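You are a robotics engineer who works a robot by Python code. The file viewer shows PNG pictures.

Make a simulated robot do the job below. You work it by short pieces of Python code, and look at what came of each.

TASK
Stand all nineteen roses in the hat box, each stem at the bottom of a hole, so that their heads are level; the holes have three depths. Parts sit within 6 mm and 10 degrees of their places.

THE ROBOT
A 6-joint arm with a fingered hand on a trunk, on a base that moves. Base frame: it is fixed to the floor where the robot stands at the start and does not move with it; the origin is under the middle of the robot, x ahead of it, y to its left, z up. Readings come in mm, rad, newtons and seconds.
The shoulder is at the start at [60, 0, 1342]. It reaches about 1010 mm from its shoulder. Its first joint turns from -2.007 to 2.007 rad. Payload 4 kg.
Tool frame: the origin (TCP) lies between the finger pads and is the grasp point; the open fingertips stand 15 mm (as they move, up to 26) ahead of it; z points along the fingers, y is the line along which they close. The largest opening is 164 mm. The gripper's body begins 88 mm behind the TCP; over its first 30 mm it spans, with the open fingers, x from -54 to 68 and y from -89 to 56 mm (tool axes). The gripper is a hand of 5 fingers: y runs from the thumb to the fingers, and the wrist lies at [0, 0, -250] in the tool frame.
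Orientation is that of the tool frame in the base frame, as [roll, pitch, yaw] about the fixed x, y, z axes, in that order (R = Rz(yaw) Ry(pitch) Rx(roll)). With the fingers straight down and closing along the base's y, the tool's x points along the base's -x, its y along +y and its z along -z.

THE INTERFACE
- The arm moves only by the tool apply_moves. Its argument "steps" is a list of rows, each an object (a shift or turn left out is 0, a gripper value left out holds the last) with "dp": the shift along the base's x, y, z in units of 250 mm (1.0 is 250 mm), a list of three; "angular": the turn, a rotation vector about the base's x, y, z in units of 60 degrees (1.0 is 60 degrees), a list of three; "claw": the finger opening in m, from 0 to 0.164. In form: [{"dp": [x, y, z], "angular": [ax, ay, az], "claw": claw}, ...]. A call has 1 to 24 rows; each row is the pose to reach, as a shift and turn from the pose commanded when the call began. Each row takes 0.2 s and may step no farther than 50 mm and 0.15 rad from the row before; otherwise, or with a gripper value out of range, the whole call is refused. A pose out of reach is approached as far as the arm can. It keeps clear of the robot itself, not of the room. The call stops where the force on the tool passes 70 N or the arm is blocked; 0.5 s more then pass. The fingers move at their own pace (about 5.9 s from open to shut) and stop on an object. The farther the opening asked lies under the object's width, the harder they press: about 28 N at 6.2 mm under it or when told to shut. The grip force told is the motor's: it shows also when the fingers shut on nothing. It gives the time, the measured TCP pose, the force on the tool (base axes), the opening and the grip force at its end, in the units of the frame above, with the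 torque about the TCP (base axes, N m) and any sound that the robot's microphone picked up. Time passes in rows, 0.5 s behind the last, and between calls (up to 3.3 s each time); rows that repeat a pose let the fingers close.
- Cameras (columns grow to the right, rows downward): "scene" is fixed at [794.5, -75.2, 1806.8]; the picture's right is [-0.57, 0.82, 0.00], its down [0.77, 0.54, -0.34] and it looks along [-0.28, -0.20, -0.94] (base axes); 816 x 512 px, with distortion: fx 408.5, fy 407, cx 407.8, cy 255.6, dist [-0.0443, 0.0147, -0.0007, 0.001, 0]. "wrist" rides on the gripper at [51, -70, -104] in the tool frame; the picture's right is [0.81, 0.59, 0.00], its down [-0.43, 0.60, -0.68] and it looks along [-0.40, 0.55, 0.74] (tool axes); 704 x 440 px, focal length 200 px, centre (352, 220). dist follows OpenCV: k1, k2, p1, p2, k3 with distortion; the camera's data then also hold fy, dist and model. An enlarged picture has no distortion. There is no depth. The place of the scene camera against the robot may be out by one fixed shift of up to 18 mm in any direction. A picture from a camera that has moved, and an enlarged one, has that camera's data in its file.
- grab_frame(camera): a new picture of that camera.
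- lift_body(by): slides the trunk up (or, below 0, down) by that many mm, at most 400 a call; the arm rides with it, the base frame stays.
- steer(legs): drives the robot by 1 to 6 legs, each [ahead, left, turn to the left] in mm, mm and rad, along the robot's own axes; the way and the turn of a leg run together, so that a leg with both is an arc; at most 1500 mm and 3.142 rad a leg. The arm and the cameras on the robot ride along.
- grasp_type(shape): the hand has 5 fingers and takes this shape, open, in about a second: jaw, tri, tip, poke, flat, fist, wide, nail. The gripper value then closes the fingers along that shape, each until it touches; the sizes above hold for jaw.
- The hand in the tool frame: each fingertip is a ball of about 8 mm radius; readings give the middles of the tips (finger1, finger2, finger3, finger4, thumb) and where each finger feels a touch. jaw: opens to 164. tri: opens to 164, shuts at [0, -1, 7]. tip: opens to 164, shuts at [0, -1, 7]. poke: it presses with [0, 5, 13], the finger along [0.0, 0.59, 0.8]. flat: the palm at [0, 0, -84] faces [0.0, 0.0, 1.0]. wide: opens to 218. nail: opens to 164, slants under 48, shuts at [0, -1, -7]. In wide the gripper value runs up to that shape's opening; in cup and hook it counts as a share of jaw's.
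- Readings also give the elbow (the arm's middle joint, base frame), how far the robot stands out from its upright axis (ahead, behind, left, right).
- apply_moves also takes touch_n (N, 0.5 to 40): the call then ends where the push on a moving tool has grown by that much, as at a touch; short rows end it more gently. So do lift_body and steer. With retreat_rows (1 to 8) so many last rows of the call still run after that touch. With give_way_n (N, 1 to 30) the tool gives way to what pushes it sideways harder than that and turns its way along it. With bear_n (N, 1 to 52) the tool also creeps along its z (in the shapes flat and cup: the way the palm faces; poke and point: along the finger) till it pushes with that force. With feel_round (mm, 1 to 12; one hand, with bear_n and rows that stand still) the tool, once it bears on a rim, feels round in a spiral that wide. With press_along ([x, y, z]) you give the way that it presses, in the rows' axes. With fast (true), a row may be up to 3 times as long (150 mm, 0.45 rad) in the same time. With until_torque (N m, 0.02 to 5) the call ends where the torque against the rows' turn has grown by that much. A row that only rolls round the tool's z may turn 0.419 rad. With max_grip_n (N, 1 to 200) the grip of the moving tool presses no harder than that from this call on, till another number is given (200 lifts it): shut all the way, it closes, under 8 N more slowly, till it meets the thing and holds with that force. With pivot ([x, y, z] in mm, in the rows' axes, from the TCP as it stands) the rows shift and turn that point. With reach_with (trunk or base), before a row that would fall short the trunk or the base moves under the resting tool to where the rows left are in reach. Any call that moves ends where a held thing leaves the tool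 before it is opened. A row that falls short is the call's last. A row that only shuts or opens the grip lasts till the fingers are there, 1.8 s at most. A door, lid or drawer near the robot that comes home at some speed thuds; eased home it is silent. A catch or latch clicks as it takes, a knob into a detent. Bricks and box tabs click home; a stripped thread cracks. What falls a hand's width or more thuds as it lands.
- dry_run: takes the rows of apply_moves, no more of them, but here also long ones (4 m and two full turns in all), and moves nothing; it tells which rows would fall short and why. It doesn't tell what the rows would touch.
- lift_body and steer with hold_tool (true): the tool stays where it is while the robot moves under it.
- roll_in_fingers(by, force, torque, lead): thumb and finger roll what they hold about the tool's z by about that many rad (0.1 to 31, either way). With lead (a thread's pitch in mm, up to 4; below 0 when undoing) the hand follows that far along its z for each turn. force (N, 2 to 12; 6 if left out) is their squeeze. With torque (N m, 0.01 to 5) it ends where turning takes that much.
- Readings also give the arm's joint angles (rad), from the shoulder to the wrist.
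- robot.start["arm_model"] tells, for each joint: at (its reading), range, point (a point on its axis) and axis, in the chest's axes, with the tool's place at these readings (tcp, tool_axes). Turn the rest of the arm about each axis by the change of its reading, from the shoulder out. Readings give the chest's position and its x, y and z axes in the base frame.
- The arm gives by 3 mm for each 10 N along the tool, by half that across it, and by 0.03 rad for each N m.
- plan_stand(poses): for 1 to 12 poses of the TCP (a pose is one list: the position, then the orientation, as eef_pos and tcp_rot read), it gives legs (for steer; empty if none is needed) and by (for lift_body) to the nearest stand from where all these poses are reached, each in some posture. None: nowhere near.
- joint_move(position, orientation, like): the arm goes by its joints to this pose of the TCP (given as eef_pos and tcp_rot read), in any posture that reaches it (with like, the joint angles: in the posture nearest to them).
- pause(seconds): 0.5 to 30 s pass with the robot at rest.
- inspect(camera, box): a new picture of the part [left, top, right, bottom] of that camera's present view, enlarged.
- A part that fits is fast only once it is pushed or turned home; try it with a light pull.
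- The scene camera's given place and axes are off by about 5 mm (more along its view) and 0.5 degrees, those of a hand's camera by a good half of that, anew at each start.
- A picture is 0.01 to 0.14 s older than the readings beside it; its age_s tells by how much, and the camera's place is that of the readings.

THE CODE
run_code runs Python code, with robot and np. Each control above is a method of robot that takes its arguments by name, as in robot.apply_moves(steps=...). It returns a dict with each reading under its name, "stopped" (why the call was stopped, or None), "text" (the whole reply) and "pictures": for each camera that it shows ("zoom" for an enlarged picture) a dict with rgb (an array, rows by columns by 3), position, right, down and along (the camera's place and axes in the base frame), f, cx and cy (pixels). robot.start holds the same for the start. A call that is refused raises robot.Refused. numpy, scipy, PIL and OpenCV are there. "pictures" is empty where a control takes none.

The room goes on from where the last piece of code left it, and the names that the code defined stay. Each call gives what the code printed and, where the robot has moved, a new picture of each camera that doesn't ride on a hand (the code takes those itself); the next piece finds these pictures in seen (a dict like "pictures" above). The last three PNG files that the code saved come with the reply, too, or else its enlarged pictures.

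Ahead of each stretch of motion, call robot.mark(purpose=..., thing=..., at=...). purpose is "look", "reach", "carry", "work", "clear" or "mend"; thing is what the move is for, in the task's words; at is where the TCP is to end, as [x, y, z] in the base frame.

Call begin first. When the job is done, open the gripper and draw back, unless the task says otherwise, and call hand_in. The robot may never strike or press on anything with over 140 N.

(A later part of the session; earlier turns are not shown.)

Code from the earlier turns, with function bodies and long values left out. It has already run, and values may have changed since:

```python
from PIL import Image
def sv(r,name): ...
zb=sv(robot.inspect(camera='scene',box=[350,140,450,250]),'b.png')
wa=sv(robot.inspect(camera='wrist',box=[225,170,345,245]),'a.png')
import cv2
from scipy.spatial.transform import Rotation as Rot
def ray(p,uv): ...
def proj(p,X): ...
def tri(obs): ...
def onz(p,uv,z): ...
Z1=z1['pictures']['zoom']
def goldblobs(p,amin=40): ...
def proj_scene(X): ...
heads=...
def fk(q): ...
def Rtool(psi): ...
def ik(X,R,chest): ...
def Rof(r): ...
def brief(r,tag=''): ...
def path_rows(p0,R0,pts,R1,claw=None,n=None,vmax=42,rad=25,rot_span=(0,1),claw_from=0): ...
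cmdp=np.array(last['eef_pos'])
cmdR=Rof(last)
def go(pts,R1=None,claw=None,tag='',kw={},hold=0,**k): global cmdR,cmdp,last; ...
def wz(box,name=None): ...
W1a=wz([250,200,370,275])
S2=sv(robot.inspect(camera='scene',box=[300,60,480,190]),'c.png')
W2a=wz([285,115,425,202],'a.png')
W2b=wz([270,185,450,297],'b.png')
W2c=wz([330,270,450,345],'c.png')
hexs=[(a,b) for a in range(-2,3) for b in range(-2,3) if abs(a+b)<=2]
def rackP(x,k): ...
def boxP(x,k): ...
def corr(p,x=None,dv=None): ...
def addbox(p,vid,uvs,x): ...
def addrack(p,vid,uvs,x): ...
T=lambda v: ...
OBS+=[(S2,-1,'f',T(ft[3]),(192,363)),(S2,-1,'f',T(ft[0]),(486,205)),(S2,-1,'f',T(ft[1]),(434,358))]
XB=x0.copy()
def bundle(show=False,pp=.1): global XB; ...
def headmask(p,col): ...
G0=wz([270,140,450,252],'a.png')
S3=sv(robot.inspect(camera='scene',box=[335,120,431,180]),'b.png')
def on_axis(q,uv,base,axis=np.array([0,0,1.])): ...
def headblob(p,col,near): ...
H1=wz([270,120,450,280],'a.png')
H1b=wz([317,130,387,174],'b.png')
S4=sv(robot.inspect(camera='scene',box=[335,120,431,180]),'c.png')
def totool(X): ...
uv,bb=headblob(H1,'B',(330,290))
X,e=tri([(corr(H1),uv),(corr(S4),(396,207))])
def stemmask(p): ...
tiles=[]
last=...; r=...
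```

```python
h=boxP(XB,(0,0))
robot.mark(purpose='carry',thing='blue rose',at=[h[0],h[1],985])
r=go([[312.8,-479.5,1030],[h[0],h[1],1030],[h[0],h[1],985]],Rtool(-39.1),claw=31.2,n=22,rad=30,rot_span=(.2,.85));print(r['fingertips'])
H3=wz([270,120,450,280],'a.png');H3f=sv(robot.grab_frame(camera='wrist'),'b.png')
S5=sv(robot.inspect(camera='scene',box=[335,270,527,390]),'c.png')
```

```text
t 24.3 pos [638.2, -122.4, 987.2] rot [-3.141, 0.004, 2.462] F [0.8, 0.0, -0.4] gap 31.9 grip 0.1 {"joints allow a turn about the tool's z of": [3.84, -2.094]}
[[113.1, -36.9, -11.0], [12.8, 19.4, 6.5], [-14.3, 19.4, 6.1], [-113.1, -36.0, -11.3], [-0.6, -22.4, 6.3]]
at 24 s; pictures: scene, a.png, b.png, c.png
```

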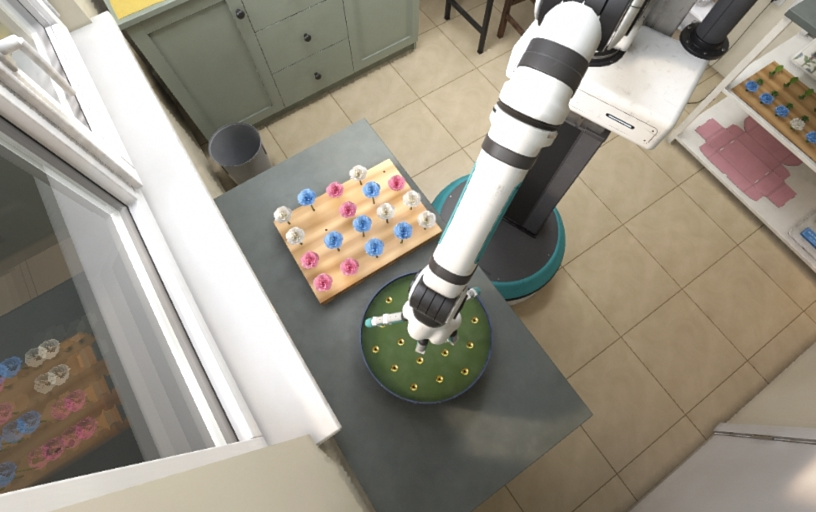

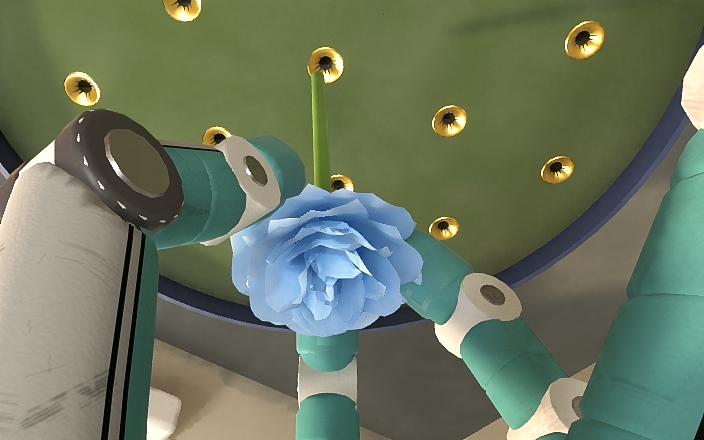

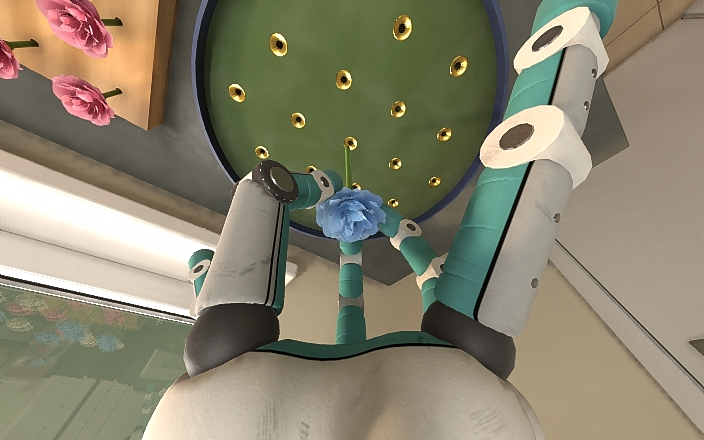

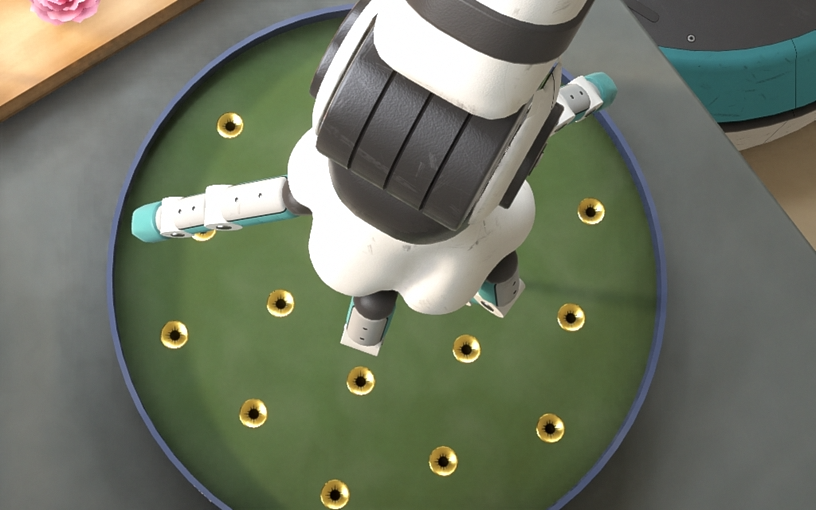

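```python
def funnels(p):
    # ellipse fits of the fully visible funnel rims, matched to the lattice
    q=corr(p);im=p['rgb'].astype(int)
    m=(((im[...,0]>im[...,1]+4)&(im[...,0]>im[...,2]+35))|(im[...,:2].min(-1)>215)).astype(np.uint8)
    m=cv2.morphologyEx(m,cv2.MORPH_CLOSE,np.ones((3,3),np.uint8));out={}
    cs,_=cv2.findContours(m,cv2.RETR_EXTERNAL,cv2.CHAIN_APPROX_NONE)
    hs=[cv2.convexHull(c) for c in cs if len(c)>20]
    for k in hexs:
        ring=proj(q,boxP(XB,k)+7.7*np.array([[np.cos(t),np.sin(t),0] for t in np.linspace(0,6.283,24,endpoint=False)]))
        if ring.min()<3 or ring[:,0].max()>im.shape[1]-3 or ring[:,1].max()>im.shape[0]-3: continue
        a=cv2.contourArea(ring.astype(np.float32));c0=ring.mean(0)
        for h_ in hs:
            M=cv2.moments(h_)
            if M['m00']>0 and .85<M['m00']/a<1.12:
                c=np.array([M['m10'],M['m01']])/M['m00']
                if np.linalg.norm(c-c0)<np.sqrt(a)*.5: out[k]=c
    return out
H3a=wz([220,10,480,172],'a.png');H3b=wz([312,122,392,172],'b.png')
for p in (H3,H3a):
    f_=funnels(p)
    for k,uv in f_.items(): print(k,uv,onz(corr(p),uv,XB[21])-boxP(XB,k));OBS.append((p,3,'b',k,tuple(uv)))
OBS.append((H1b,4,'r',(0,0),(349,136)));OBS.append((G0,5,'r',(0,0),(316,55)));OBS.append((G0,5,'r',(0,1),(453.5,235)))
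bundle(True)
hsv=cv2.cvtColor(H3b['rgb'],cv2.COLOR_RGB2HSV);print(hsv[330,270:370:5].T)
```

```text
(-1, 2) [584.83  39.71] [ 1.35 -1.37  0.  ]
(0, 0) [325.66  64.52] [ 1.39 -1.35  0.  ]
(0, 1) [449.43 120.79] [ 1.47 -1.36  0.  ]
(0, 2) [557.41 169.62] [ 1.43 -1.41  0.  ]
(1, -2) [81.95 88.57] [ 1.83 -1.51  0.  ]
(1, 1) [444.16 227.97] [ 1.31 -1.19  0.  ]
(-2, 1) [494.19  48.63] [ 1.52 -1.48  0.  ]
(-2, 2) [646.71 152.54] [ 1.48 -1.5   0.  ]
(-1, -1) [158.46  93.86] [ 1.65 -1.4   0.  ]
(-1, 0) [334.97 189.49] [ 1.54 -1.42  0.  ]
(-1, 1) [482.55 269.74] [ 1.52 -1.47  0.  ]
(-1, 2) [608.16 337.69] [ 1.4  -1.43  0.  ]
(0, -2) [ 45.94 224.08] [ 1.78 -1.52  0.  ]
(0, -1) [211.61 298.78] [ 1.69 -1.42  0.  ]
(0, 0) [353.12 361.95] [ 1.36 -1.36  0.  ]
(0, 1) [474.99 417.41] [ 1.46 -1.38  0.  ]
(1, -2) [113.13 385.94] [ 1.94 -1.52  0.  ]
scene [-6.82  4.14  5.3   0.1   0.19  0.58] wrist [-0.07 -0.49 -1.04  0.17  0.02 -0.04  0.06] 
rack [ 312.83 -479.07  810.75  -22.93   74.98   69.98] box [ 638.04 -124.16  865.74   20.78   59.95   -0.1 ] rms 0.34719045155090844 45.81120381921238
[[-1.08 -0.12  0.04 -0.03 -0.03 -0.09]
 [-0.18  0.1   0.26  0.01 -0.01  0.06]
 [ 0.49 -0.2  -0.13 -0.01 -0.01  0.02]
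 [-0.11  0.16 -0.07  0.04  0.02 -0.03]
 [-0.35  0.12 -0.09  0.01  0.04  0.01]
 [ 0.15 -0.26  0.02 -0.01 -0.02 -0.05]]
[[ 39  40  39  40  38  38  38  39  41  42  41  40  40  39  38  38  38  38  39  39]
 [106 107 107 110 108 129 149 150 153 152 152 147 141 129 117 107 107 106 111 110]
 [115 112 112 114 113 172 168 148 128 116 116 116 112 111 109 107 107 108 106 107]]
at 24 s; pictures: a.png, b.png
```

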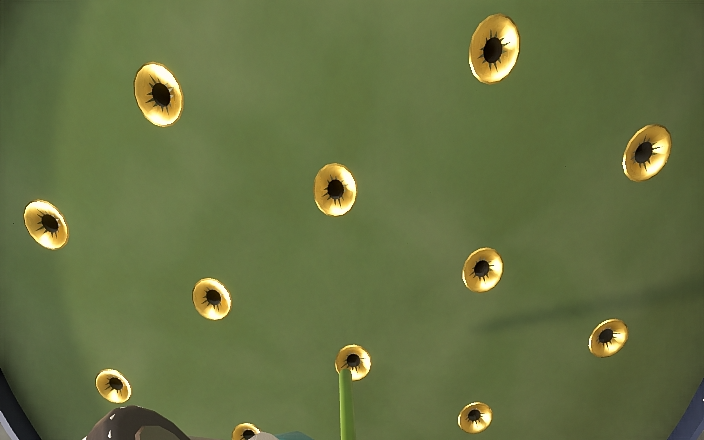

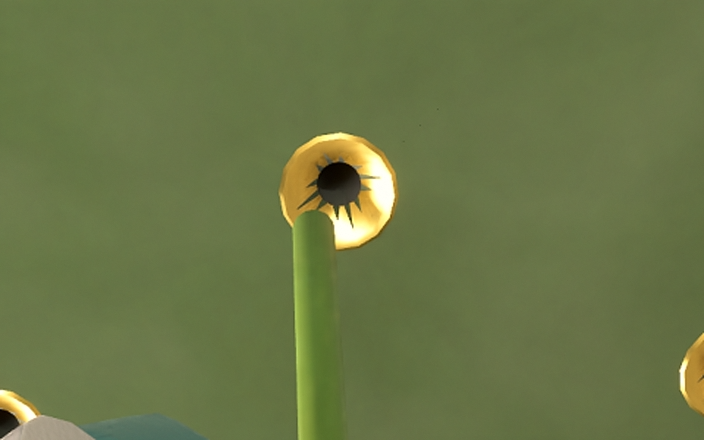

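```python
Xt,e=tri([(corr(H1b),(208,127)),(corr(S4),(375.5,349))]);Xh,e2=tri([(corr(H1),(331,290)),(corr(S4),(396,207))]);Xh2=on_axis(corr(H1),(331,290),H1['tcp'])
print(Xt,e,Xh,e2,Xh2,np.linalg.norm(Xt-Xh),np.linalg.norm(Xt-Xh2))
print('seated',tri([(corr(W2a),(338,268)),(corr(W1a),(353,237)),(corr(G0),(313,265)),(corr(zb),(326.5,76))]))
from scipy.ndimage import map_coordinates
LEN={'B':102.5,'W':84.5,'P':66.5}
def find_tip(p,Xh,L,span=16):
    q=corr(p);lab=cv2.GaussianBlur(cv2.cvtColor(p['rgb'],cv2.COLOR_RGB2LAB).astype(np.float32),(0,0),1.0);lab[...,0]*=.4
    hsv=cv2.GaussianBlur(cv2.cvtColor(p['rgb'],cv2.COLOR_RGB2HSV).astype(np.float32),(0,0),1.0)
    green=((hsv[...,0]>25)&(hsv[...,0]<52)&(hsv[...,1]>100)).astype(np.float32)
    X0=Xh-[0,0,L];u0=proj(q,X0);uh=proj(q,Xh);sc=q['f']/((X0-q['position'])@q['along']);sh_=q['f']/((Xh-q['position'])@q['along']);r0=2.35*sc
    def score(U,off):
        d=uh+[off*sh_,0]-U;ln=np.linalg.norm(d,axis=1,keepdims=True);d=d/ln;nn=np.stack([d[:,1],-d[:,0]],1)
        pts=[];nr=[];w=[]
        for a in np.linspace(-1.3,1.3,9):
            v=-d*np.cos(a)+nn*np.sin(a);pts.append(U+v*r0);nr.append(v);w.append(1.6)
        for s in np.linspace(0,1,8)*sc*min(14,(L-52)*.4):
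            rr=r0+(2.35*sh_-r0)*s/ln
            for sg in (-1,1): pts.append(U+d*s+sg*nn*rr);nr.append(sg*nn);w.append(1)
        pts=np.array(pts);nr=np.array(nr);w=np.array(w)[:,None]
        smp=lambda im,P:map_coordinates(im,[P[...,1],P[...,0]],order=1,mode='nearest')
        a,b=pts-nr*.3*sc,pts+nr*.3*sc
        df=np.sqrt(sum((smp(lab[...,c],a)-smp(lab[...,c],b))**2 for c in range(3)))
        return (w*np.log1p(df/3)*smp(green,pts-nr*.55*sc)).sum(0)/w.sum()
    gr=np.arange(-span,span,.25)*sc;U=u0+np.stack(np.meshgrid(gr,gr),-1).reshape(-1,2);s=score(U,0);b=U[s.argmax()]
    gr=np.arange(-4,4.1,.5);U=b+np.stack(np.meshgrid(gr,gr),-1).reshape(-1,2);s=score(U,0);b=U[s.argmax()]
    o,d=ray(q,b);m=(Xh-o)@d;t=m+np.sqrt(L*L-(np.sum((Xh-o)**2)-m*m))
    return o+t*d,b,r0,s.max()
def head_in_hand(col,zguess=-4):
    p=wz([280,150,430,290]);q=corr(p);ax=Rof(last)[:,2];X0=np.array(last['eef_pos'])+ax*zguess
    uv,bb=headblob(p,col,proj(q,X0));return on_axis(q,uv,last['eef_pos'],ax),p,uv,bb
Xh,p,uv,bb=head_in_hand('B');print('head',Xh,totool(Xh),bb)
Xt,b,r0,s=find_tip(H3b,Xh,LEN['B']);print(Xt,totool(Xt),b,r0,s)
print('hole',onz(corr(H3b),funnels(H3b)[(0,0)],XB[21]),boxP(XB,(0,0)),'bore',on_axis(corr(H3b),(339,184),onz(corr(H3b),funnels(H3b)[(0,0)],XB[21])))
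```

```text
[ 308.47 -497.82  843.92] [0.4, 0.4] [ 313.6  -478.47  942.86] [0.5, 0.5] [ 312.81 -479.54  944.2 ] 100.95028377224145 102.02841491747456
seated (array([ 315.56, -477.59,  892.59]), [0.4, 0.8, 0.7, 0.2])
head [ 639.12 -126.72  990.79] [-3.44 -2.78 -3.57] (146, 117, 307, 174)
[ 634.59 -127.98  888.39] [-0.3  -6.55 98.81] [314.83 228.2 ] 19.70091749373764 1.8517594744304295
hole [ 638.31 -124.27  865.74] [ 638.04 -124.16  865.74] bore [ 638.31 -124.29  863.59]
at 24 s; pictures: 090_zoom.png
```

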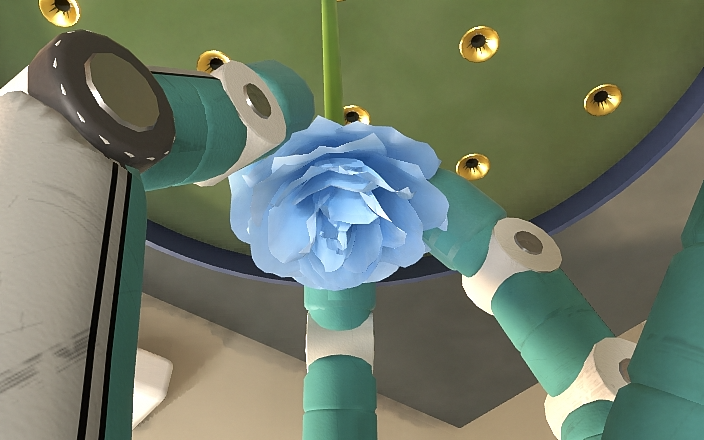

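```python
def headmask(p,col):
    im=p['rgb'].astype(int);R_,G_,B_=im[...,0],im[...,1],im[...,2];hsv=cv2.cvtColor(p['rgb'],cv2.COLOR_RGB2HSV).astype(int)
    if col=='B': return ((B_>R_+12)&(B_>G_+3)&(G_>R_+8)&(B_>110)).astype(np.uint8)
    if col=='P': return ((R_>G_+30)&(B_>G_-4)).astype(np.uint8)
LEN={'B':101.5,'W':83.5,'P':65.5}
Xh,p,uv,bb=head_in_hand('B');print('head',totool(Xh),bb)
Xt,b,r0,s=find_tip(H3b,Xh,LEN['B']);print(totool(Xt))
mouth=np.array([638.3,-124.3,863.6]);d=ray(corr(H3b),b)[1]
tgt=mouth-d*(7/-d[2]);P1=cmdp+tgt-Xt;print(P1,cmdp,last['eef_pos'])
robot.mark(purpose='carry',thing='blue rose',at=P1.tolist())
r=go([P1],n=4)
Xh,p,uv,bb=head_in_hand('B');print('head',totool(Xh),bb)
A1=wz([312,122,392,172],'a.png');Xt,b,r0,s=find_tip(A1,Xh,LEN['B']);print(Xt,totool(Xt),b,s,'want',tgt)
print({k:onz(corr(A1),uv,XB[21]) for k,uv in funnels(A1).items()})
```

```text
head [-0.23 -0.17 -0.87] (230, 117, 220, 174)
[ -1.01  -6.18 100.45]
[ 637.01 -119.98  968.84] [ 636.98 -123.23  985.  ] [638.2, -122.4, 987.2]
 t 25.4 pos [637.0, -119.1, 969.1] rot [-3.139, 0.004, 2.462] F [-0.2, 0.8, -0.2] gap 31.9 grip 0.0 {"joints allow a turn about the tool's z of": [3.84, -2.094]}
head [-0.45 -0.33 -5.6 ] (230, 117, 220, 174)
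[ 635.39 -124.7   873.34] [-1.89 -5.12 95.78] [312.4  228.84] 2.3231475784590367 want [ 635.41 -124.89  870.6 ]
{(0, 0): array([ 639.01, -123.77,  865.74])}
at 25 s; pictures: scene, a.png
```

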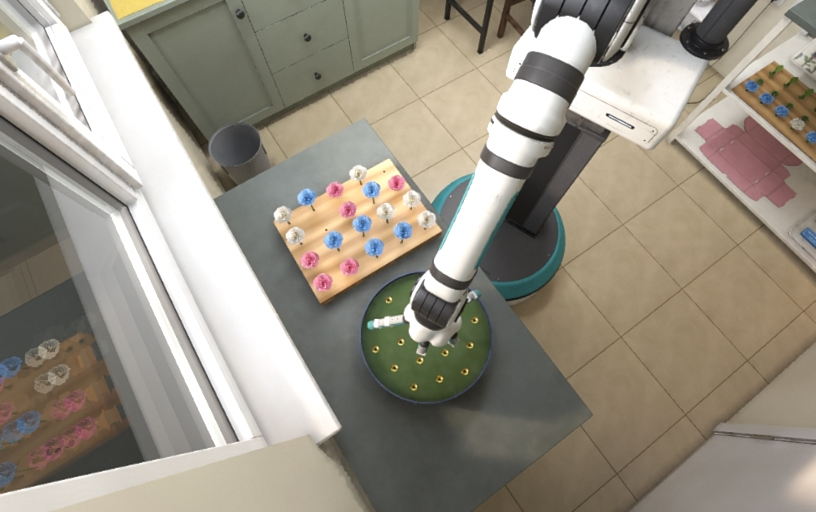

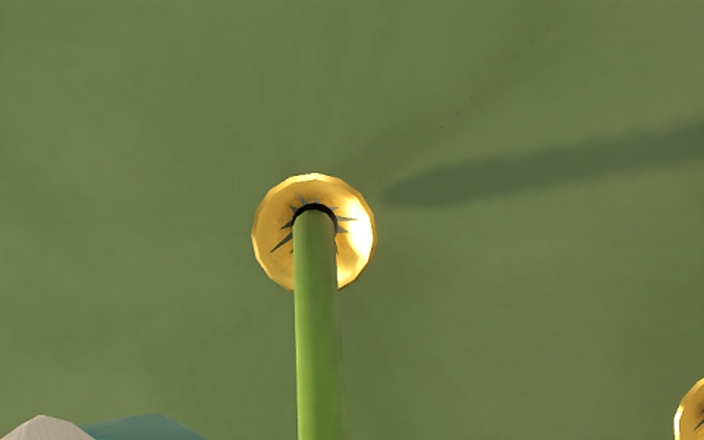

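```python
for p in (W2a,G0,H1,H3,A1,W1a):
    print(p['R'].T@(p['position']-p['tcp']),np.round(p['R'].T@p['along'],4).tolist(),np.round(p['R'].T@p['right'],4).tolist())
ps=(W2a,G0,H1,H3,A1,W1a)
CT=np.median([p['R'].T@(p['position']-p['tcp']) for p in ps],0)
CM=Rot.from_matrix([p['R'].T@np.array([p['right'],p['down'],p['along']]).T for p in ps]).mean().as_matrix()
def wz(box,name=None):
    r=robot.inspect(camera='wrist',box=[int(b) for b in box]);p=r['pictures']['zoom']
    p['R']=np.array([p['right'],p['down'],p['along']]).T@CM.T;p['tcp']=p['position']-p['R']@CT
    if name: Image.fromarray(p['rgb']).save(name)
    return p
def tt(p,X): return p['R'].T@(X-p['tcp'])
def head_in_hand(col,zguess=-4):
    p=wz([280,150,430,290]);q=corr(p);ax=p['R'][:,2];X0=p['tcp']+ax*zguess
    uv,bb=headblob(p,col,proj(q,X0));return on_axis(q,uv,p['tcp'],ax),p,uv,bb
Xh,p,uv,bb=head_in_hand('B');print('head',tt(p,Xh),uv,bb,p['tcp'])
A1=wz([312,122,392,172],'a.png');Xt,b,r0,s=find_tip(A1,Xh,LEN['B']);print(Xt,tt(A1,Xt),b,s)
print({k:(uv,onz(corr(A1),uv,XB[21])) for k,uv in funnels(A1).items()})
```

```text
[  52.13  -70.12 -103.78] [-0.3987, 0.5471, 0.7359] [0.8083, 0.5888, 0.0002]
[  51.23  -70.21 -105.28] [-0.3941, 0.5478, 0.7379] [0.8104, 0.5859, -0.0023]
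[  49.73  -71.42 -103.94] [-0.3968, 0.5492, 0.7354] [0.8095, 0.5871, -0.0016]
[  52.42  -71.67 -103.77] [-0.3974, 0.5481, 0.736] [0.8098, 0.5867, 0.0002]
[  50.88  -70.27 -105.82] [-0.3973, 0.5497, 0.7348] [0.8099, 0.5865, -0.0008]
[  50.84  -70.8  -104.46] [-0.3982, 0.5474, 0.7361] [0.808, 0.5891, -0.001]
head [-0.53 -0.39 -3.27] [339.74 204.31] (230, 117, 220, 174) [ 637.45 -118.87  970.88]
[ 635.56 -124.66  872.8 ] [-1.66 -5.59 98.09] [312.49 228.42] 2.328125084701337
{(0, 0): (array([313.82, 233.2 ]), array([ 639.01, -123.77,  865.74]))}
at 25 s; pictures: a.png
```

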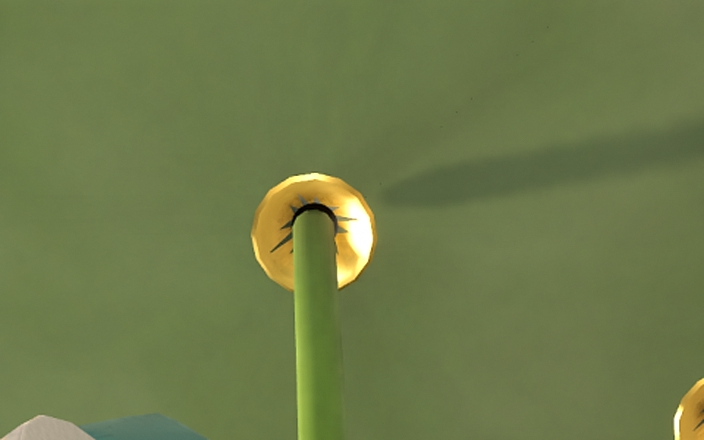

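```python
mouth=onz(corr(A1),funnels(A1)[(0,0)],XB[21])-[0,0,2.1];d=ray(corr(A1),b)[1]
Pa=cmdp+mouth+d*1.5-Xt
Pb=np.r_[(cmdp+mouth-Xh)[:2],Pa[2]-12];print(Pa,Pb)
robot.mark(purpose='carry',thing='blue rose',at=Pb.tolist())
r=go([Pa,Pb],n=6,rad=1.5)
Xh,p,uv,bb=head_in_hand('B');print('head',tt(p,Xh),uv,bb,Xh)
A2=wz([270,120,450,280],'a.png')
```

```text
[ 641.03 -118.96  958.3 ] [ 638.41 -124.25  946.3 ]
 t 26.9 pos [640.0, -123.3, 948.2] rot [-3.141, 0.004, 2.462] F [0.0, 0.3, 1.1] gap 31.9 grip 0.1 {"joints allow a turn about the tool's z of": [3.84, -2.094]}
head [-0.2  -0.15 -3.61] [341.66 205.37] (232, 117, 219, 176) [ 639.48 -124.17  951.9 ]
at 27 s; pictures: scene, a.png
```

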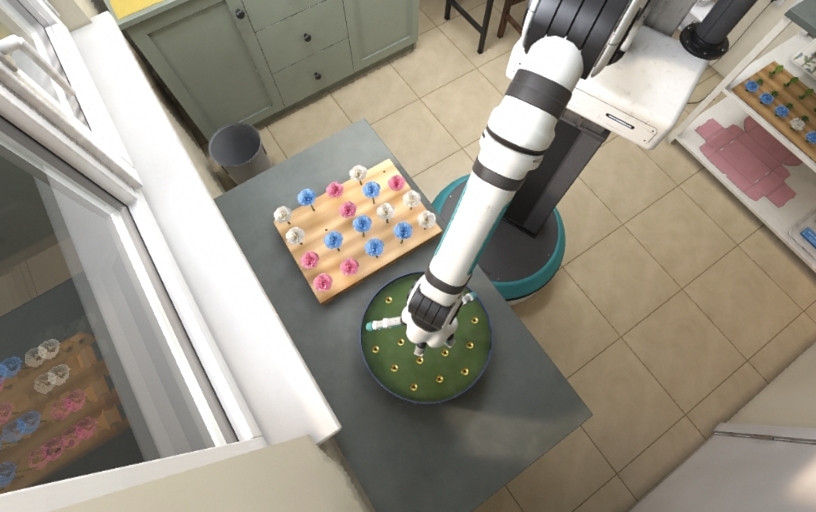

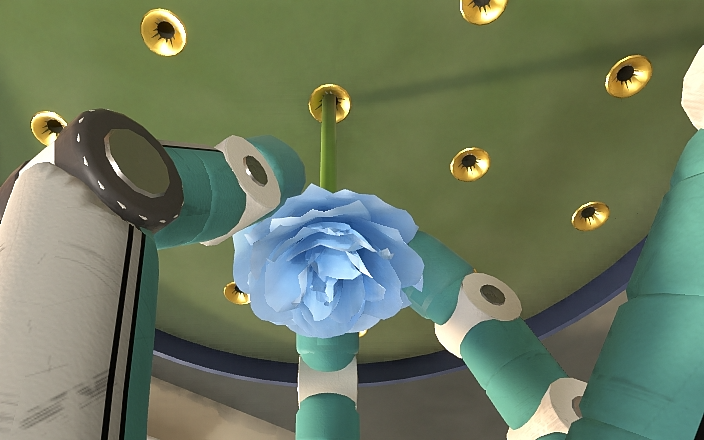

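```python
P=np.r_[cmdp[:2]-[.8,0],893];robot.mark(purpose='carry',thing='blue rose',at=P.tolist())
r=go([P],n=7)
def head_in_hand(col,zguess=-4,name=None):
    p=wz([260,150,450,310],name);q=corr(p);ax=p['R'][:,2];X0=p['tcp']+ax*zguess
    uv,bb=headblob(p,col,proj(q,X0));return on_axis(q,uv,p['tcp'],ax),p,uv,bb
Xh,p,uv,bb=head_in_hand('B',-15,'a.png');print('head',tt(p,Xh),uv,bb,Xh)
```

```text
t 28.6 pos [637.6, -123.8, 894.5] rot [-3.139, 0.004, 2.462] F [0.0, -0.3, -0.8] gap 31.9 grip 0.0 {"joints allow a turn about the tool's z of": [3.84, -2.094]}
head [-0.1  -0.07 -7.05] [343.51 189.17] (245, 111, 196, 156) [ 638.06 -125.65  901.8 ]
at 29 s; pictures: scene, a.png
```

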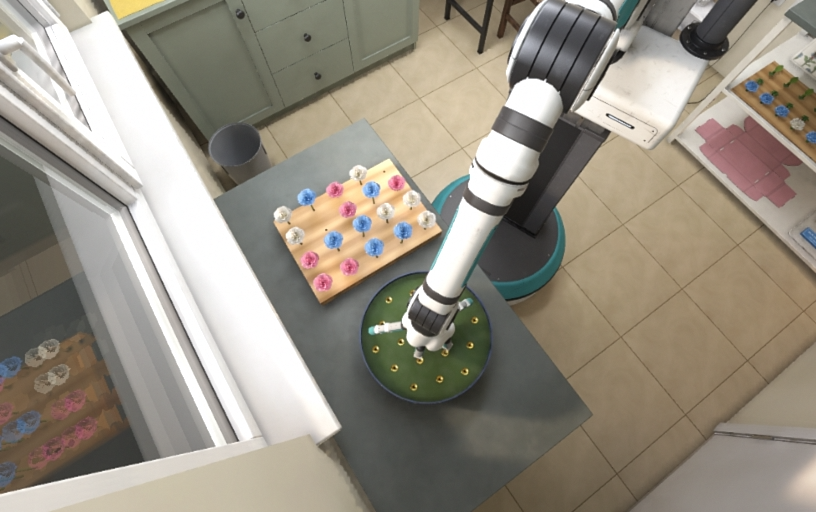

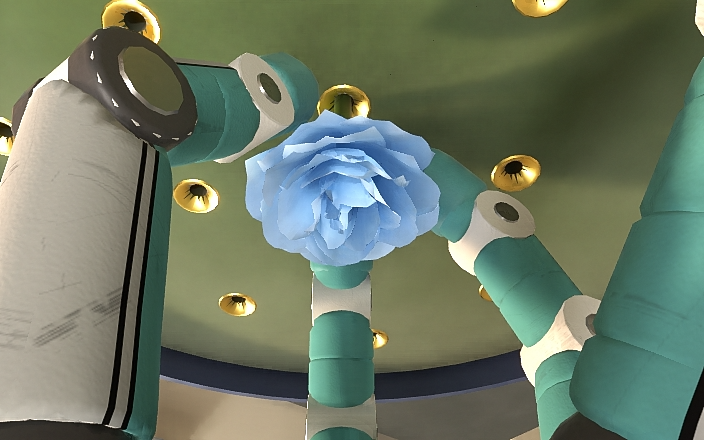

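```python
print('white(1,0)',tri([(corr(W1a),(168,223)),(corr(zb),(215.5,152))]))
print('white(0,2)',tri([(corr(wa),(367,371)),(corr(zb),(462,273))]))
print('pink(0,1)',tri([(corr(wa),(281,182)),(corr(zb),(392,198))]))
print('pink(2,1)',tri([(corr(W2b),(105,219)),(corr(zb),(168,322))]))
print('blue(1,1)',tri([(corr(W1a),(238,381)),(corr(zb),(276,230))]))
print('blue(1,3)',tri([(corr(W2c),(369,115)),(corr(zb),(422,420))]))
print('table',tri([(corr(zb),(598,440)),(corr(wa),(571,358))]))
HZ={'B':892.6,'W':874.6,'P':856.6}
RK={k:dict(col=c_,head=onz(corr(Z1),(u,v),HZ[c_]),hole=rackP(XB,k)) for k,(c_,u,v) in heads.items()}
for k,v in RK.items(): print(k,v['col'],v['head'],(v['head']-v['hole'])[:2])
# finger2 joints in its radial plane
for S,tcp,pts in [(S3,np.array([315.9,-476.6,894.9]),[(497,343),(543,306)]),(S2,np.array([317.9,-476.8,951.2]),[(449,359),(462,335)])]:
    R_=Rtool(-22.4);er=R_@[np.cos(np.radians(54)),np.sin(np.radians(54)),0];et=np.cross([0,0,1],er)
    for uv in pts:
        o,d=ray(corr(S),uv);sg=np.sign((o-tcp)@et);X=o+d*((tcp+sg*9*et-o)@et)/(d@et);print((X-tcp)@er,X[2]-tcp[2])
```

```text
white(1,0) (array([ 383.61, -508.76,  873.35]), [0.1, 0.1])
white(0,2) (array([ 367.98, -347.23,  873.62]), [0.2, 0.2])
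pink(0,1) (array([ 341.66, -414.33,  853.81]), [0.2, 0.2])
pink(2,1) (array([ 479.11, -473.83,  852.63]), [0.1, 0.1])
blue(1,1) (array([ 413.  , -442.09,  892.83]), [0.2, 0.2])
blue(1,3) (array([ 461.47, -309.64,  892.67]), [0.1, 0.1])
table (array([ 374.07, -244.68,  782.62]), [0.3, 0.3])
(0, 0) B [ 316.02 -478.29  892.6 ] [3.19 0.79]
(1, 0) W [ 383.8 -508.4  874.6] [ 1.92 -0.11]
(2, 0) P [ 453.23 -536.53  856.6 ] [2.29 0.97]
(3, 0) B [ 523.5  -565.83  892.6 ] [3.52 0.9 ]
(4, 0) W [ 591.32 -594.16  874.6 ] [2.28 1.78]
(0, 1) P [ 343.17 -414.37  856.6 ] [3.07 0.26]
(1, 1) B [ 412.3 -442.8  892.6] [3.15 1.05]
(2, 1) P [ 480.65 -472.06  856.6 ] [2.45 1.  ]
(4, 1) W [ 618.94 -529.72  874.6 ] [2.63 1.78]
(0, 2) W [ 368.07 -347.29  874.6 ] [0.71 2.89]
(1, 2) W [ 435.53 -381.33  874.6 ] [-0.89 -1.93]
(2, 2) B [ 502.73 -404.47  892.6 ] [-2.74  4.14]
(3, 2) B [ 577.69 -436.01  892.6 ] [3.17 1.82]
(4, 2) P [ 645.36 -465.8   856.6 ] [1.79 1.25]
(0, 3) W [ 396.23 -283.21  874.6 ] [1.6  2.53]
(1, 3) B [ 460.91 -310.27  892.6 ] [-2.78  4.68]
(2, 3) B [ 536.15 -342.38  892.6 ] [3.41 1.79]
(3, 3) P [ 604.22 -372.69  856.6 ] [2.43 0.7 ]
(4, 3) P [ 672.53 -401.6   856.6 ] [1.69 1.01]
35.299920878825006 11.743937391473196
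51.189008284791925 39.97677577687614
56.83254011449472 9.60876652102047
66.05371388669822 39.710067055783384
at 29 s; pictures: none, as the robot has not moved
```

```python
HZ={'B':892.8,'W':873.1,'P':853.2};LEN={'B':101.5,'W':81.7,'P':61.8}
RK={k:dict(col=c_,head=onz(corr(Z1),(u,v),HZ[c_]),hole=rackP(XB,k)) for k,(c_,u,v) in heads.items()}
del RK[(0,0)];PL={(0,0):'B'};DEP={(0,0):'B'};LEVEL=902;PSIB=-21.2
from scipy.spatial import cKDTree
ELL=np.array([[23*np.cos(e)*np.cos(t),23*np.cos(e)*np.sin(t),11*np.sin(e)] for e in np.linspace(-1.5,1.5,13) for t in np.linspace(0,6.283,36,endpoint=False)])
def hand_pts(tcp,psi,claw):
    r=claw/2+8;out=[]
    for ang,ch in [(a,[(r,6),(r+17,-10),(51+(r-17)*.62,-40),(45,-90)]) for a in (54,126,270)]+[(a,[(118,-10),(45,-90)]) for a in (-18,198)]:
        for a,b in zip(ch[:-1],ch[1:]):
            for t in np.linspace(0,1,10):
                rr,z=np.array(a)*(1-t)+np.array(b)*t;out.append([rr*np.cos(np.radians(ang)),rr*np.sin(np.radians(ang)),z])
    return tcp+np.array(out)@Rtool(psi).T
def pick_yaw(k):
    oth=[v['head']+ELL for kk,v in RK.items() if kk!=k]
    if not oth: return PSIB,99
    tr=cKDTree(np.vstack(oth));h=RK[k]['head'];c_=np.r_[RK[k]['hole'][:2],h[2]];best=[]
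    for psi in PSIB+np.arange(-54,40,3):
        cl=min(tr.query(hand_pts(P,psi,cw))[0].min()-9 for P,cw in [(h+[0,0,5],53),(h+[0,0,-1],46),(c_+[0,0,-7],33)])
        best.append((min(cl,6)-abs(psi-PSIB)*.06,psi,cl))
    return max(best)[1:]
for k,v in RK.items():
    if v['col']=='B': print(k,pick_yaw(k))
```

```text
(3, 0) (np.float64(-21.2), np.float64(25.733426338884463))
(1, 1) (np.float64(-21.2), np.float64(9.590892437116011))
(2, 2) (np.float64(-21.2), np.float64(6.762336004244766))
(3, 2) (np.float64(-21.2), np.float64(14.11735752973269))
(1, 3) (np.float64(-21.2), np.float64(11.462727959424974))
(2, 3) (np.float64(11.8), np.float64(6.920853197997467))
at 29 s; pictures: none, as the robot has not moved
```

```python
def pick_pos(k):
    v=RK[k];return np.r_[.6*v['head'][:2]+.4*v['hole'][:2]-[.4,.7],v['head'][2]-8.5]
def pick_yaw(k):
    oth=[v['head']+ELL for kk,v in RK.items() if kk!=k]
    if not oth: return PSIB,99
    tr=cKDTree(np.vstack(oth));best=[]
    for psi in PSIB+np.arange(-54,40,3):
        cl=tr.query(hand_pts(pick_pos(k),psi,53))[0].min()-9
        best.append((min(cl,3)-abs(psi-PSIB)*.05,float(psi),float(cl)))
    return max(best)[1:]
def run_rows(rows,endp,R1=None,tag='',**kw):
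    global last,cmdp,cmdR
    last=robot.apply_moves(steps=rows,**kw)
    if last['stopped']: cmdp=np.array(last['eef_pos']);cmdR=Rof(last) if R1 is not None else cmdR
    else:
        cmdp=np.array(endp,float)
        if R1 is not None: cmdR=R1
    brief(last,tag)
    if last['stopped']: raise RuntimeError(last['stopped'])
    return last
def brief(r,tag=''):
    extra={k:v for k,v in r.items() if k not in ('text','pictures','time_s','eef_pos','tcp_rot','ft_force','wrist_torque','finger_gap','gripper_force','shape','fingertips','joint angles','elbow','trunk travel left (down, up)','robot x, y, heading','stands out','chest position','chest axes','mean force') and v is not None and 'joints allow' not in k}
    print(f"{tag:8s}",'t',r['time_s'],r['eef_pos'],'F',r['ft_force'],'gap',r['finger_gap'],'grip',r['gripper_force'],extra or '')
def reach(k):
    psi,cl=pick_yaw(k);P=pick_pos(k);name={'B':'blue','W':'white','P':'pink'}[RK[k]['col']]+' rose';print('pick',k,psi,round(cl,1))
    robot.mark(purpose='reach',thing=name,at=P.tolist())
    rows=path_rows(cmdp,cmdR,[np.r_[cmdp[:2],948],np.r_[P[:2],940],P],Rtool(psi),53,rad=22,rot_span=(.15,.75),claw_from=.03)
    run_rows(rows,P,Rtool(psi),'reach')
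k=(1,3);print(pick_yaw(k))
robot.mark(purpose='clear',thing='blue rose',at=[cmdp[0],cmdp[1],925])
rows=[{'dp':[0,0,dz/250],'claw':.052} for dz in (.5,1.5,3,6,13,24,32)]
run_rows(rows,cmdp+[0,0,32],tag='release')
B0=wz([220,60,490,260],'a.png')
reach(k)
B1=wz([260,120,450,280],'b.png')
```

```text
(-21.2, 4.240851385171068)
release  t 31.0 [639.4, -123.7, 926.4] F [-0.7, 0.3, -0.5] gap 53.2 grip 0.1 
pick (1, 3) -21.2 4.2
reach    t 34.2 [461.2, -311.3, 884.5] F [0.0, -0.4, 0.2] gap 53.3 grip 0.0
at 34 s; pictures: scene, a.png, b.png
```

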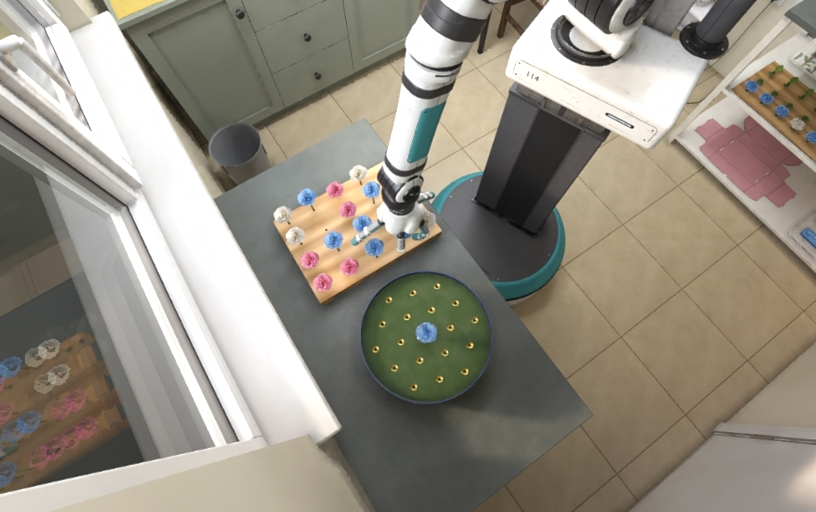

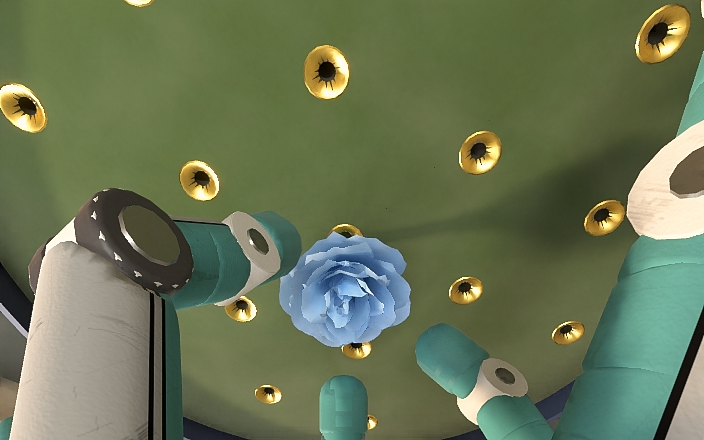

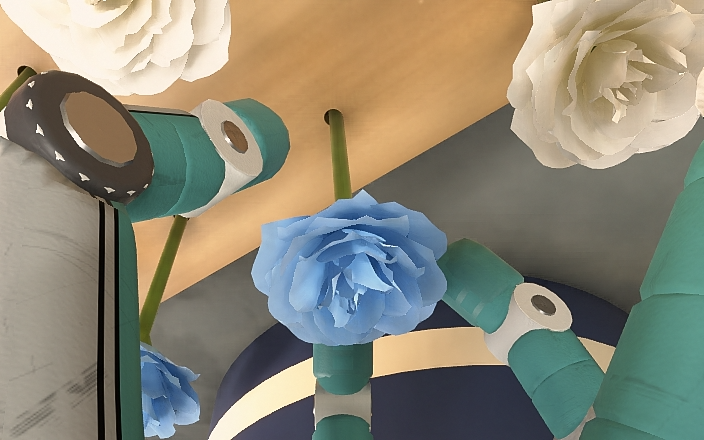

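```python
NAME={'B':'blue rose','W':'white rose','P':'pink rose'}
def cup(k):
    P=np.r_[RK[k]['hole'][:2]-[0,.3],cmdp[2]];dp=(P-cmdp)/250
    run_rows([{'dp':(dp*t).tolist(),'claw':.0305} for t in (.3,.7,1)],P,tag='cup')
cup(k)
robot.mark(purpose='carry',thing='blue rose',at=(cmdp+[0,0,60]).tolist())
r=go([cmdp+[0,0,60]],n=7,tag='lift');print(r['fingertips'])
del RK[k]
Xh,p,uv,bb=head_in_hand('B');print('head',tt(p,Xh),uv,bb)
A1=wz([312,112,392,182]);Xt,b,r0,s=find_tip(A1,Xh,LEN['B']);print(Xt,tt(A1,Xt),b,s)
B1=wz([260,120,450,280],'b.png')
```

```text
cup      t 36.1 [464.9, -315.2, 885.3] F [0.1, 1.0, 0.4] gap 32.6 grip 0.1 
lift     t 38.0 [464.1, -315.3, 944.9] F [-0.7, 0.0, 0.1] gap 30.7 grip 0.0 
[[113.3, -37.0, -10.5], [14.0, 19.2, 7.2], [-13.8, 19.6, 6.9], [-111.3, -35.9, -9.5], [-0.6, -22.3, 6.9]]
head [-7.13 -6.44 -7.15] [303.76 186.24] (172, 100, 248, 170)
[ 462.06 -343.69  853.42] [ -9.36 -28.88  91.82] [191.5  150.84] 0.0
at 38 s; pictures: scene, b.png
```

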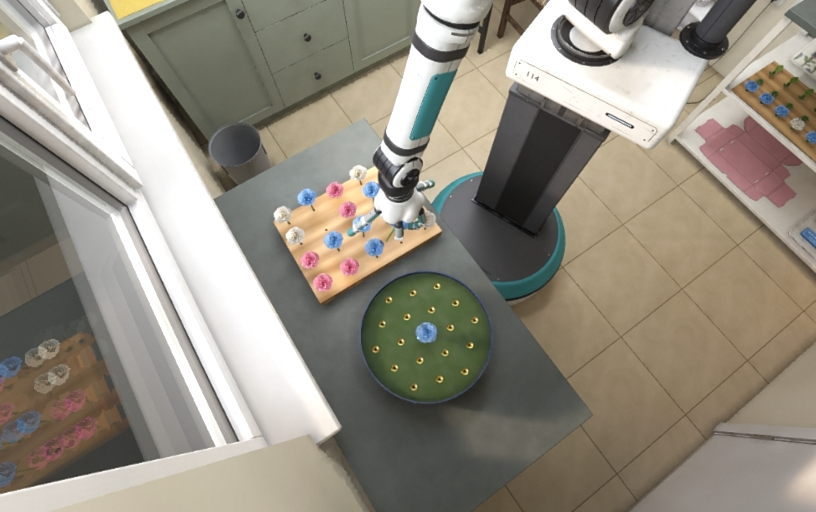

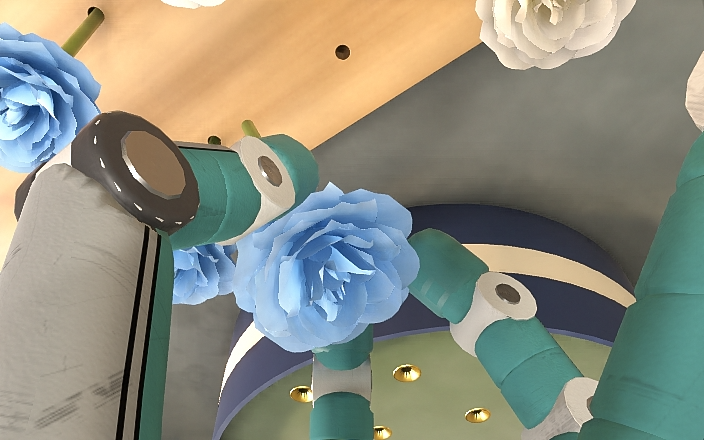

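```python
tiles=[]
for i in range(4):
    p=wz([260,120,450,280]);tiles.append(p['rgb'][40:400,170:520])
    if i<3: r=robot.pause(seconds=0.5);last=r;brief(r)
Image.fromarray(np.vstack([np.hstack(tiles[:2]),np.hstack(tiles[2:])])).save('a.png')
B2=wz([280,135,420,265],'b.png')
S6=sv(robot.inspect(camera='scene',box=[350,195,446,255]),'c.png')
```

```text
t 38.5 [464.0, -315.3, 944.7] F [-0.6, -0.7, 0.1] gap 30.7 grip 0.0 
         t 39.0 [464.0, -315.3, 944.7] F [0.6, -0.1, 0.5] gap 30.7 grip 0.0 
         t 39.5 [464.0, -315.3, 944.7] F [1.4, -0.6, -0.7] gap 30.7 grip 0.0
at 40 s; pictures: scene, a.png, b.png, c.png
```

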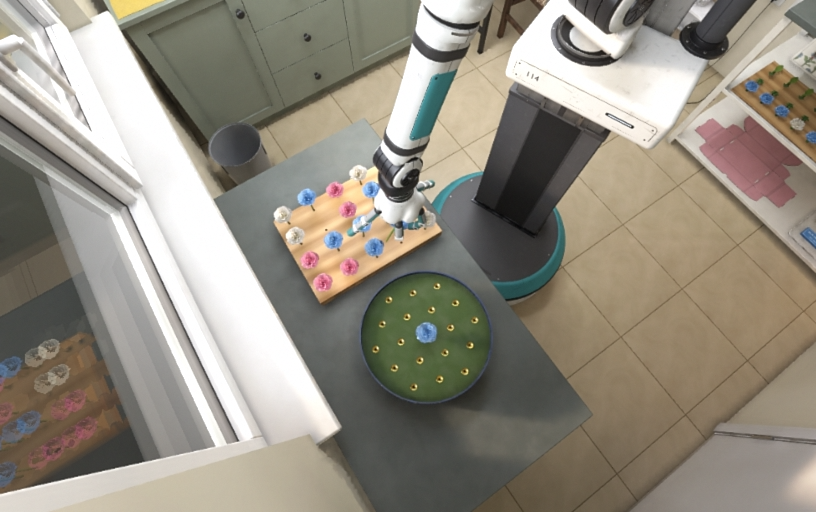

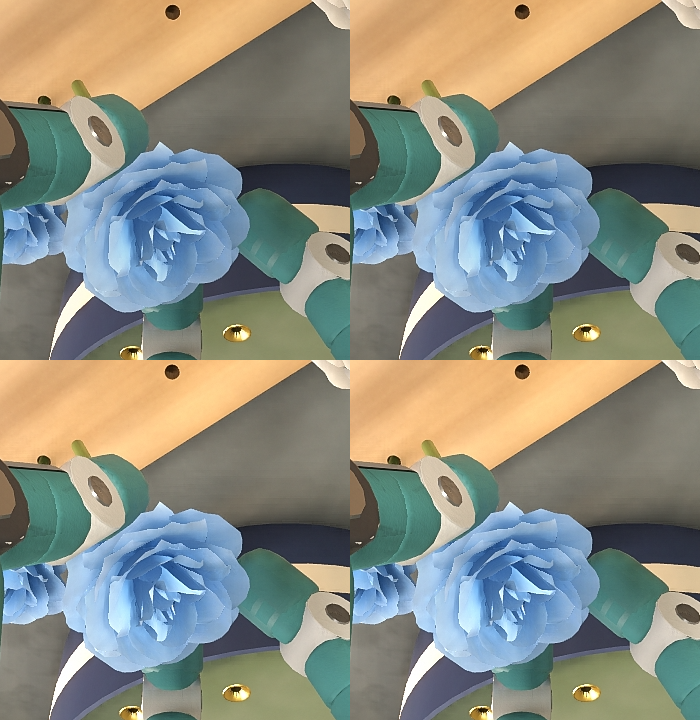

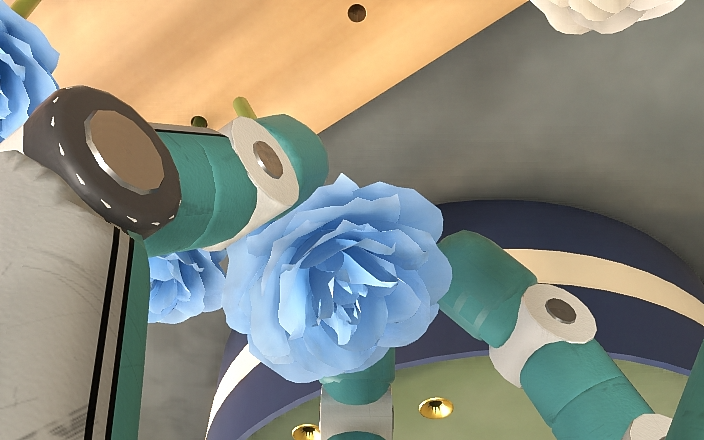

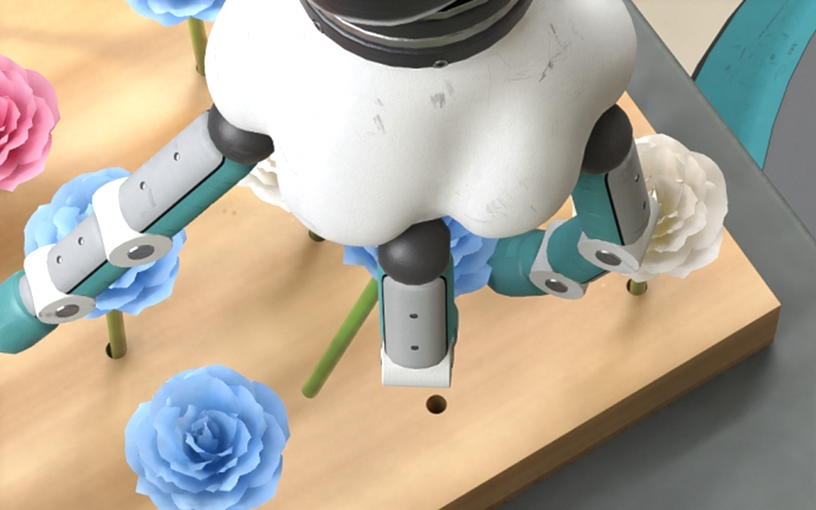

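```python
print('hole',tri([(corr(B2),(357,13.5)),(corr(S6),(436.5,404.5))]),rackP(XB,(1,3)))
Xt,e=tri([(corr(B2),(241,104)),(corr(S6),(310,390))]);print('tip',Xt,e,tt(B2,Xt))
Xh,e=tri([(corr(B2),(338,280)),(corr(S6),(421,228))]);print('head',Xh,e,tt(B2,Xh),np.linalg.norm(Xh-Xt))
o,d=ray(corr(B2),(338,280))
for t in (128,130,132,134,136,138): X=o+t*d;print(tt(B2,X),np.linalg.norm(X-Xt),proj(corr(S6),X))
print(last['text'])
B3=wz([305,175,395,250],'a.png');S7=sv(robot.inspect(camera='scene',box=[375,210,423,240]),'b.png')
```

```text
hole (array([ 464.21, -314.06,  812.71]), [0.2, 0.2]) [ 463.69 -314.96  810.75]
tip [ 494.93 -337.92  853.36] [0.4, 0.4] [-37.89 -11.47  91.52]
head [ 468.   -315.06  948.52] [0.6, 0.6] [-4.18 -0.39 -3.58] 101.50887519933109
[-1.52 -4.68 -9.23] 107.33351658442973 [417.67 202.54]
[-2.36 -3.63 -7.74] 105.72537440846553 [417.36 209.27]
[-3.19 -2.59 -6.25] 104.1308110274781 [417.05 215.98]
[-4.02 -1.55 -4.76] 102.55045985596806 [416.75 222.67]
[-4.85 -0.5  -3.27] 100.98498813239856 [416.44 229.36]
[-5.68  0.54 -1.78] 99.43509862986429 [416.14 236.03]
time_s: 39.5
eef_pos: [464.0, -315.3, 944.7]
tcp_rot: [-3.139, -0.004, 2.767]
ft_force: [1.4, -0.6, -0.7]
mean force: [0.13, -0.32, -0.08]
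wrist_torque: [0.01, 0.01, 0.03]
finger_gap: 30.7
gripper_force: 0.0
shape: tip
fingertips: [[113.3, -37.0, -10.5], [14.0, 19.2, 7.2], [-13.8, 19.6, 6.9], [-111.3, -35.9, -9.5], [-0.6, -22.3, 6.9]]
joint angles: [0.358, 0.778, 0.0, 2.037, -0.005, 0.33, -1.548]
elbow: [305.3, -256.6, 1567.4]
trunk travel left (down, up): [-870.0, 120.0]
robot x, y, heading: [-9.8, -158.0, -0.002]
stands out: [579.0, 313.0, 308.0, 308.0]
chest position: [-7.8, -159.9, 1342.2]
chest axes: [[1.0, 0.0, -0.0015], [0.0, 1.0, -0.0001], [0.0015, 0.0001, 1.0]]
at 40 s; pictures: a.png, b.png
```

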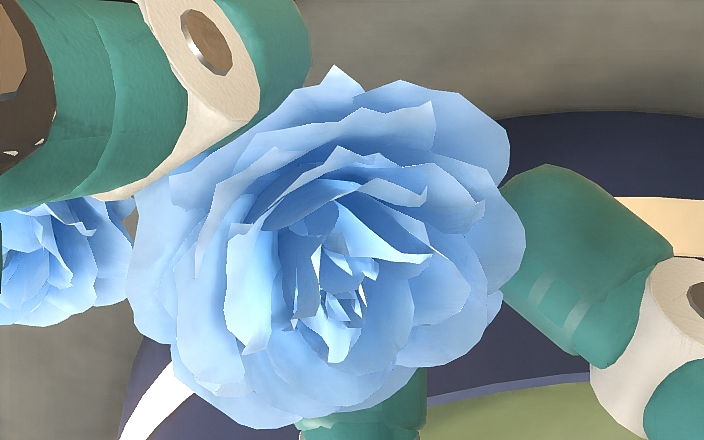

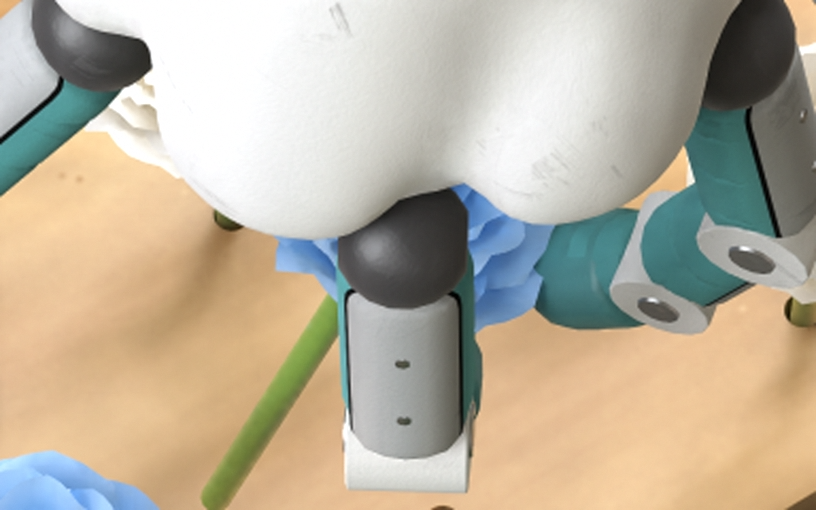

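```python
tipT=tt(B2,Xt);headT=np.array([-4.5,-.5,-3.5]);hk=(-1,0)
OFFB=np.array([1,.7,1.6])
h=boxP(XB,hk);P=h+[-3,1,12]-cmdR@tipT-OFFB
robot.mark(purpose='carry',thing='blue rose',at=P.tolist())
r=go([np.r_[cmdp[:2],1018],np.r_[P[:2],1018],P],n=22,rad=22,tag='carry')
B2=wz([280,110,420,265],'a.png');A1=wz([285,120,375,176],'b.png')
S6=sv(robot.inspect(camera='scene',box=[370,270,466,330]),'c.png')
```

```text
carry    t 44.9 [547.0, -121.2, 969.8] F [-0.4, -0.1, -0.3] gap 30.7 grip 0.1
at 45 s; pictures: scene, a.png, b.png, c.png
```

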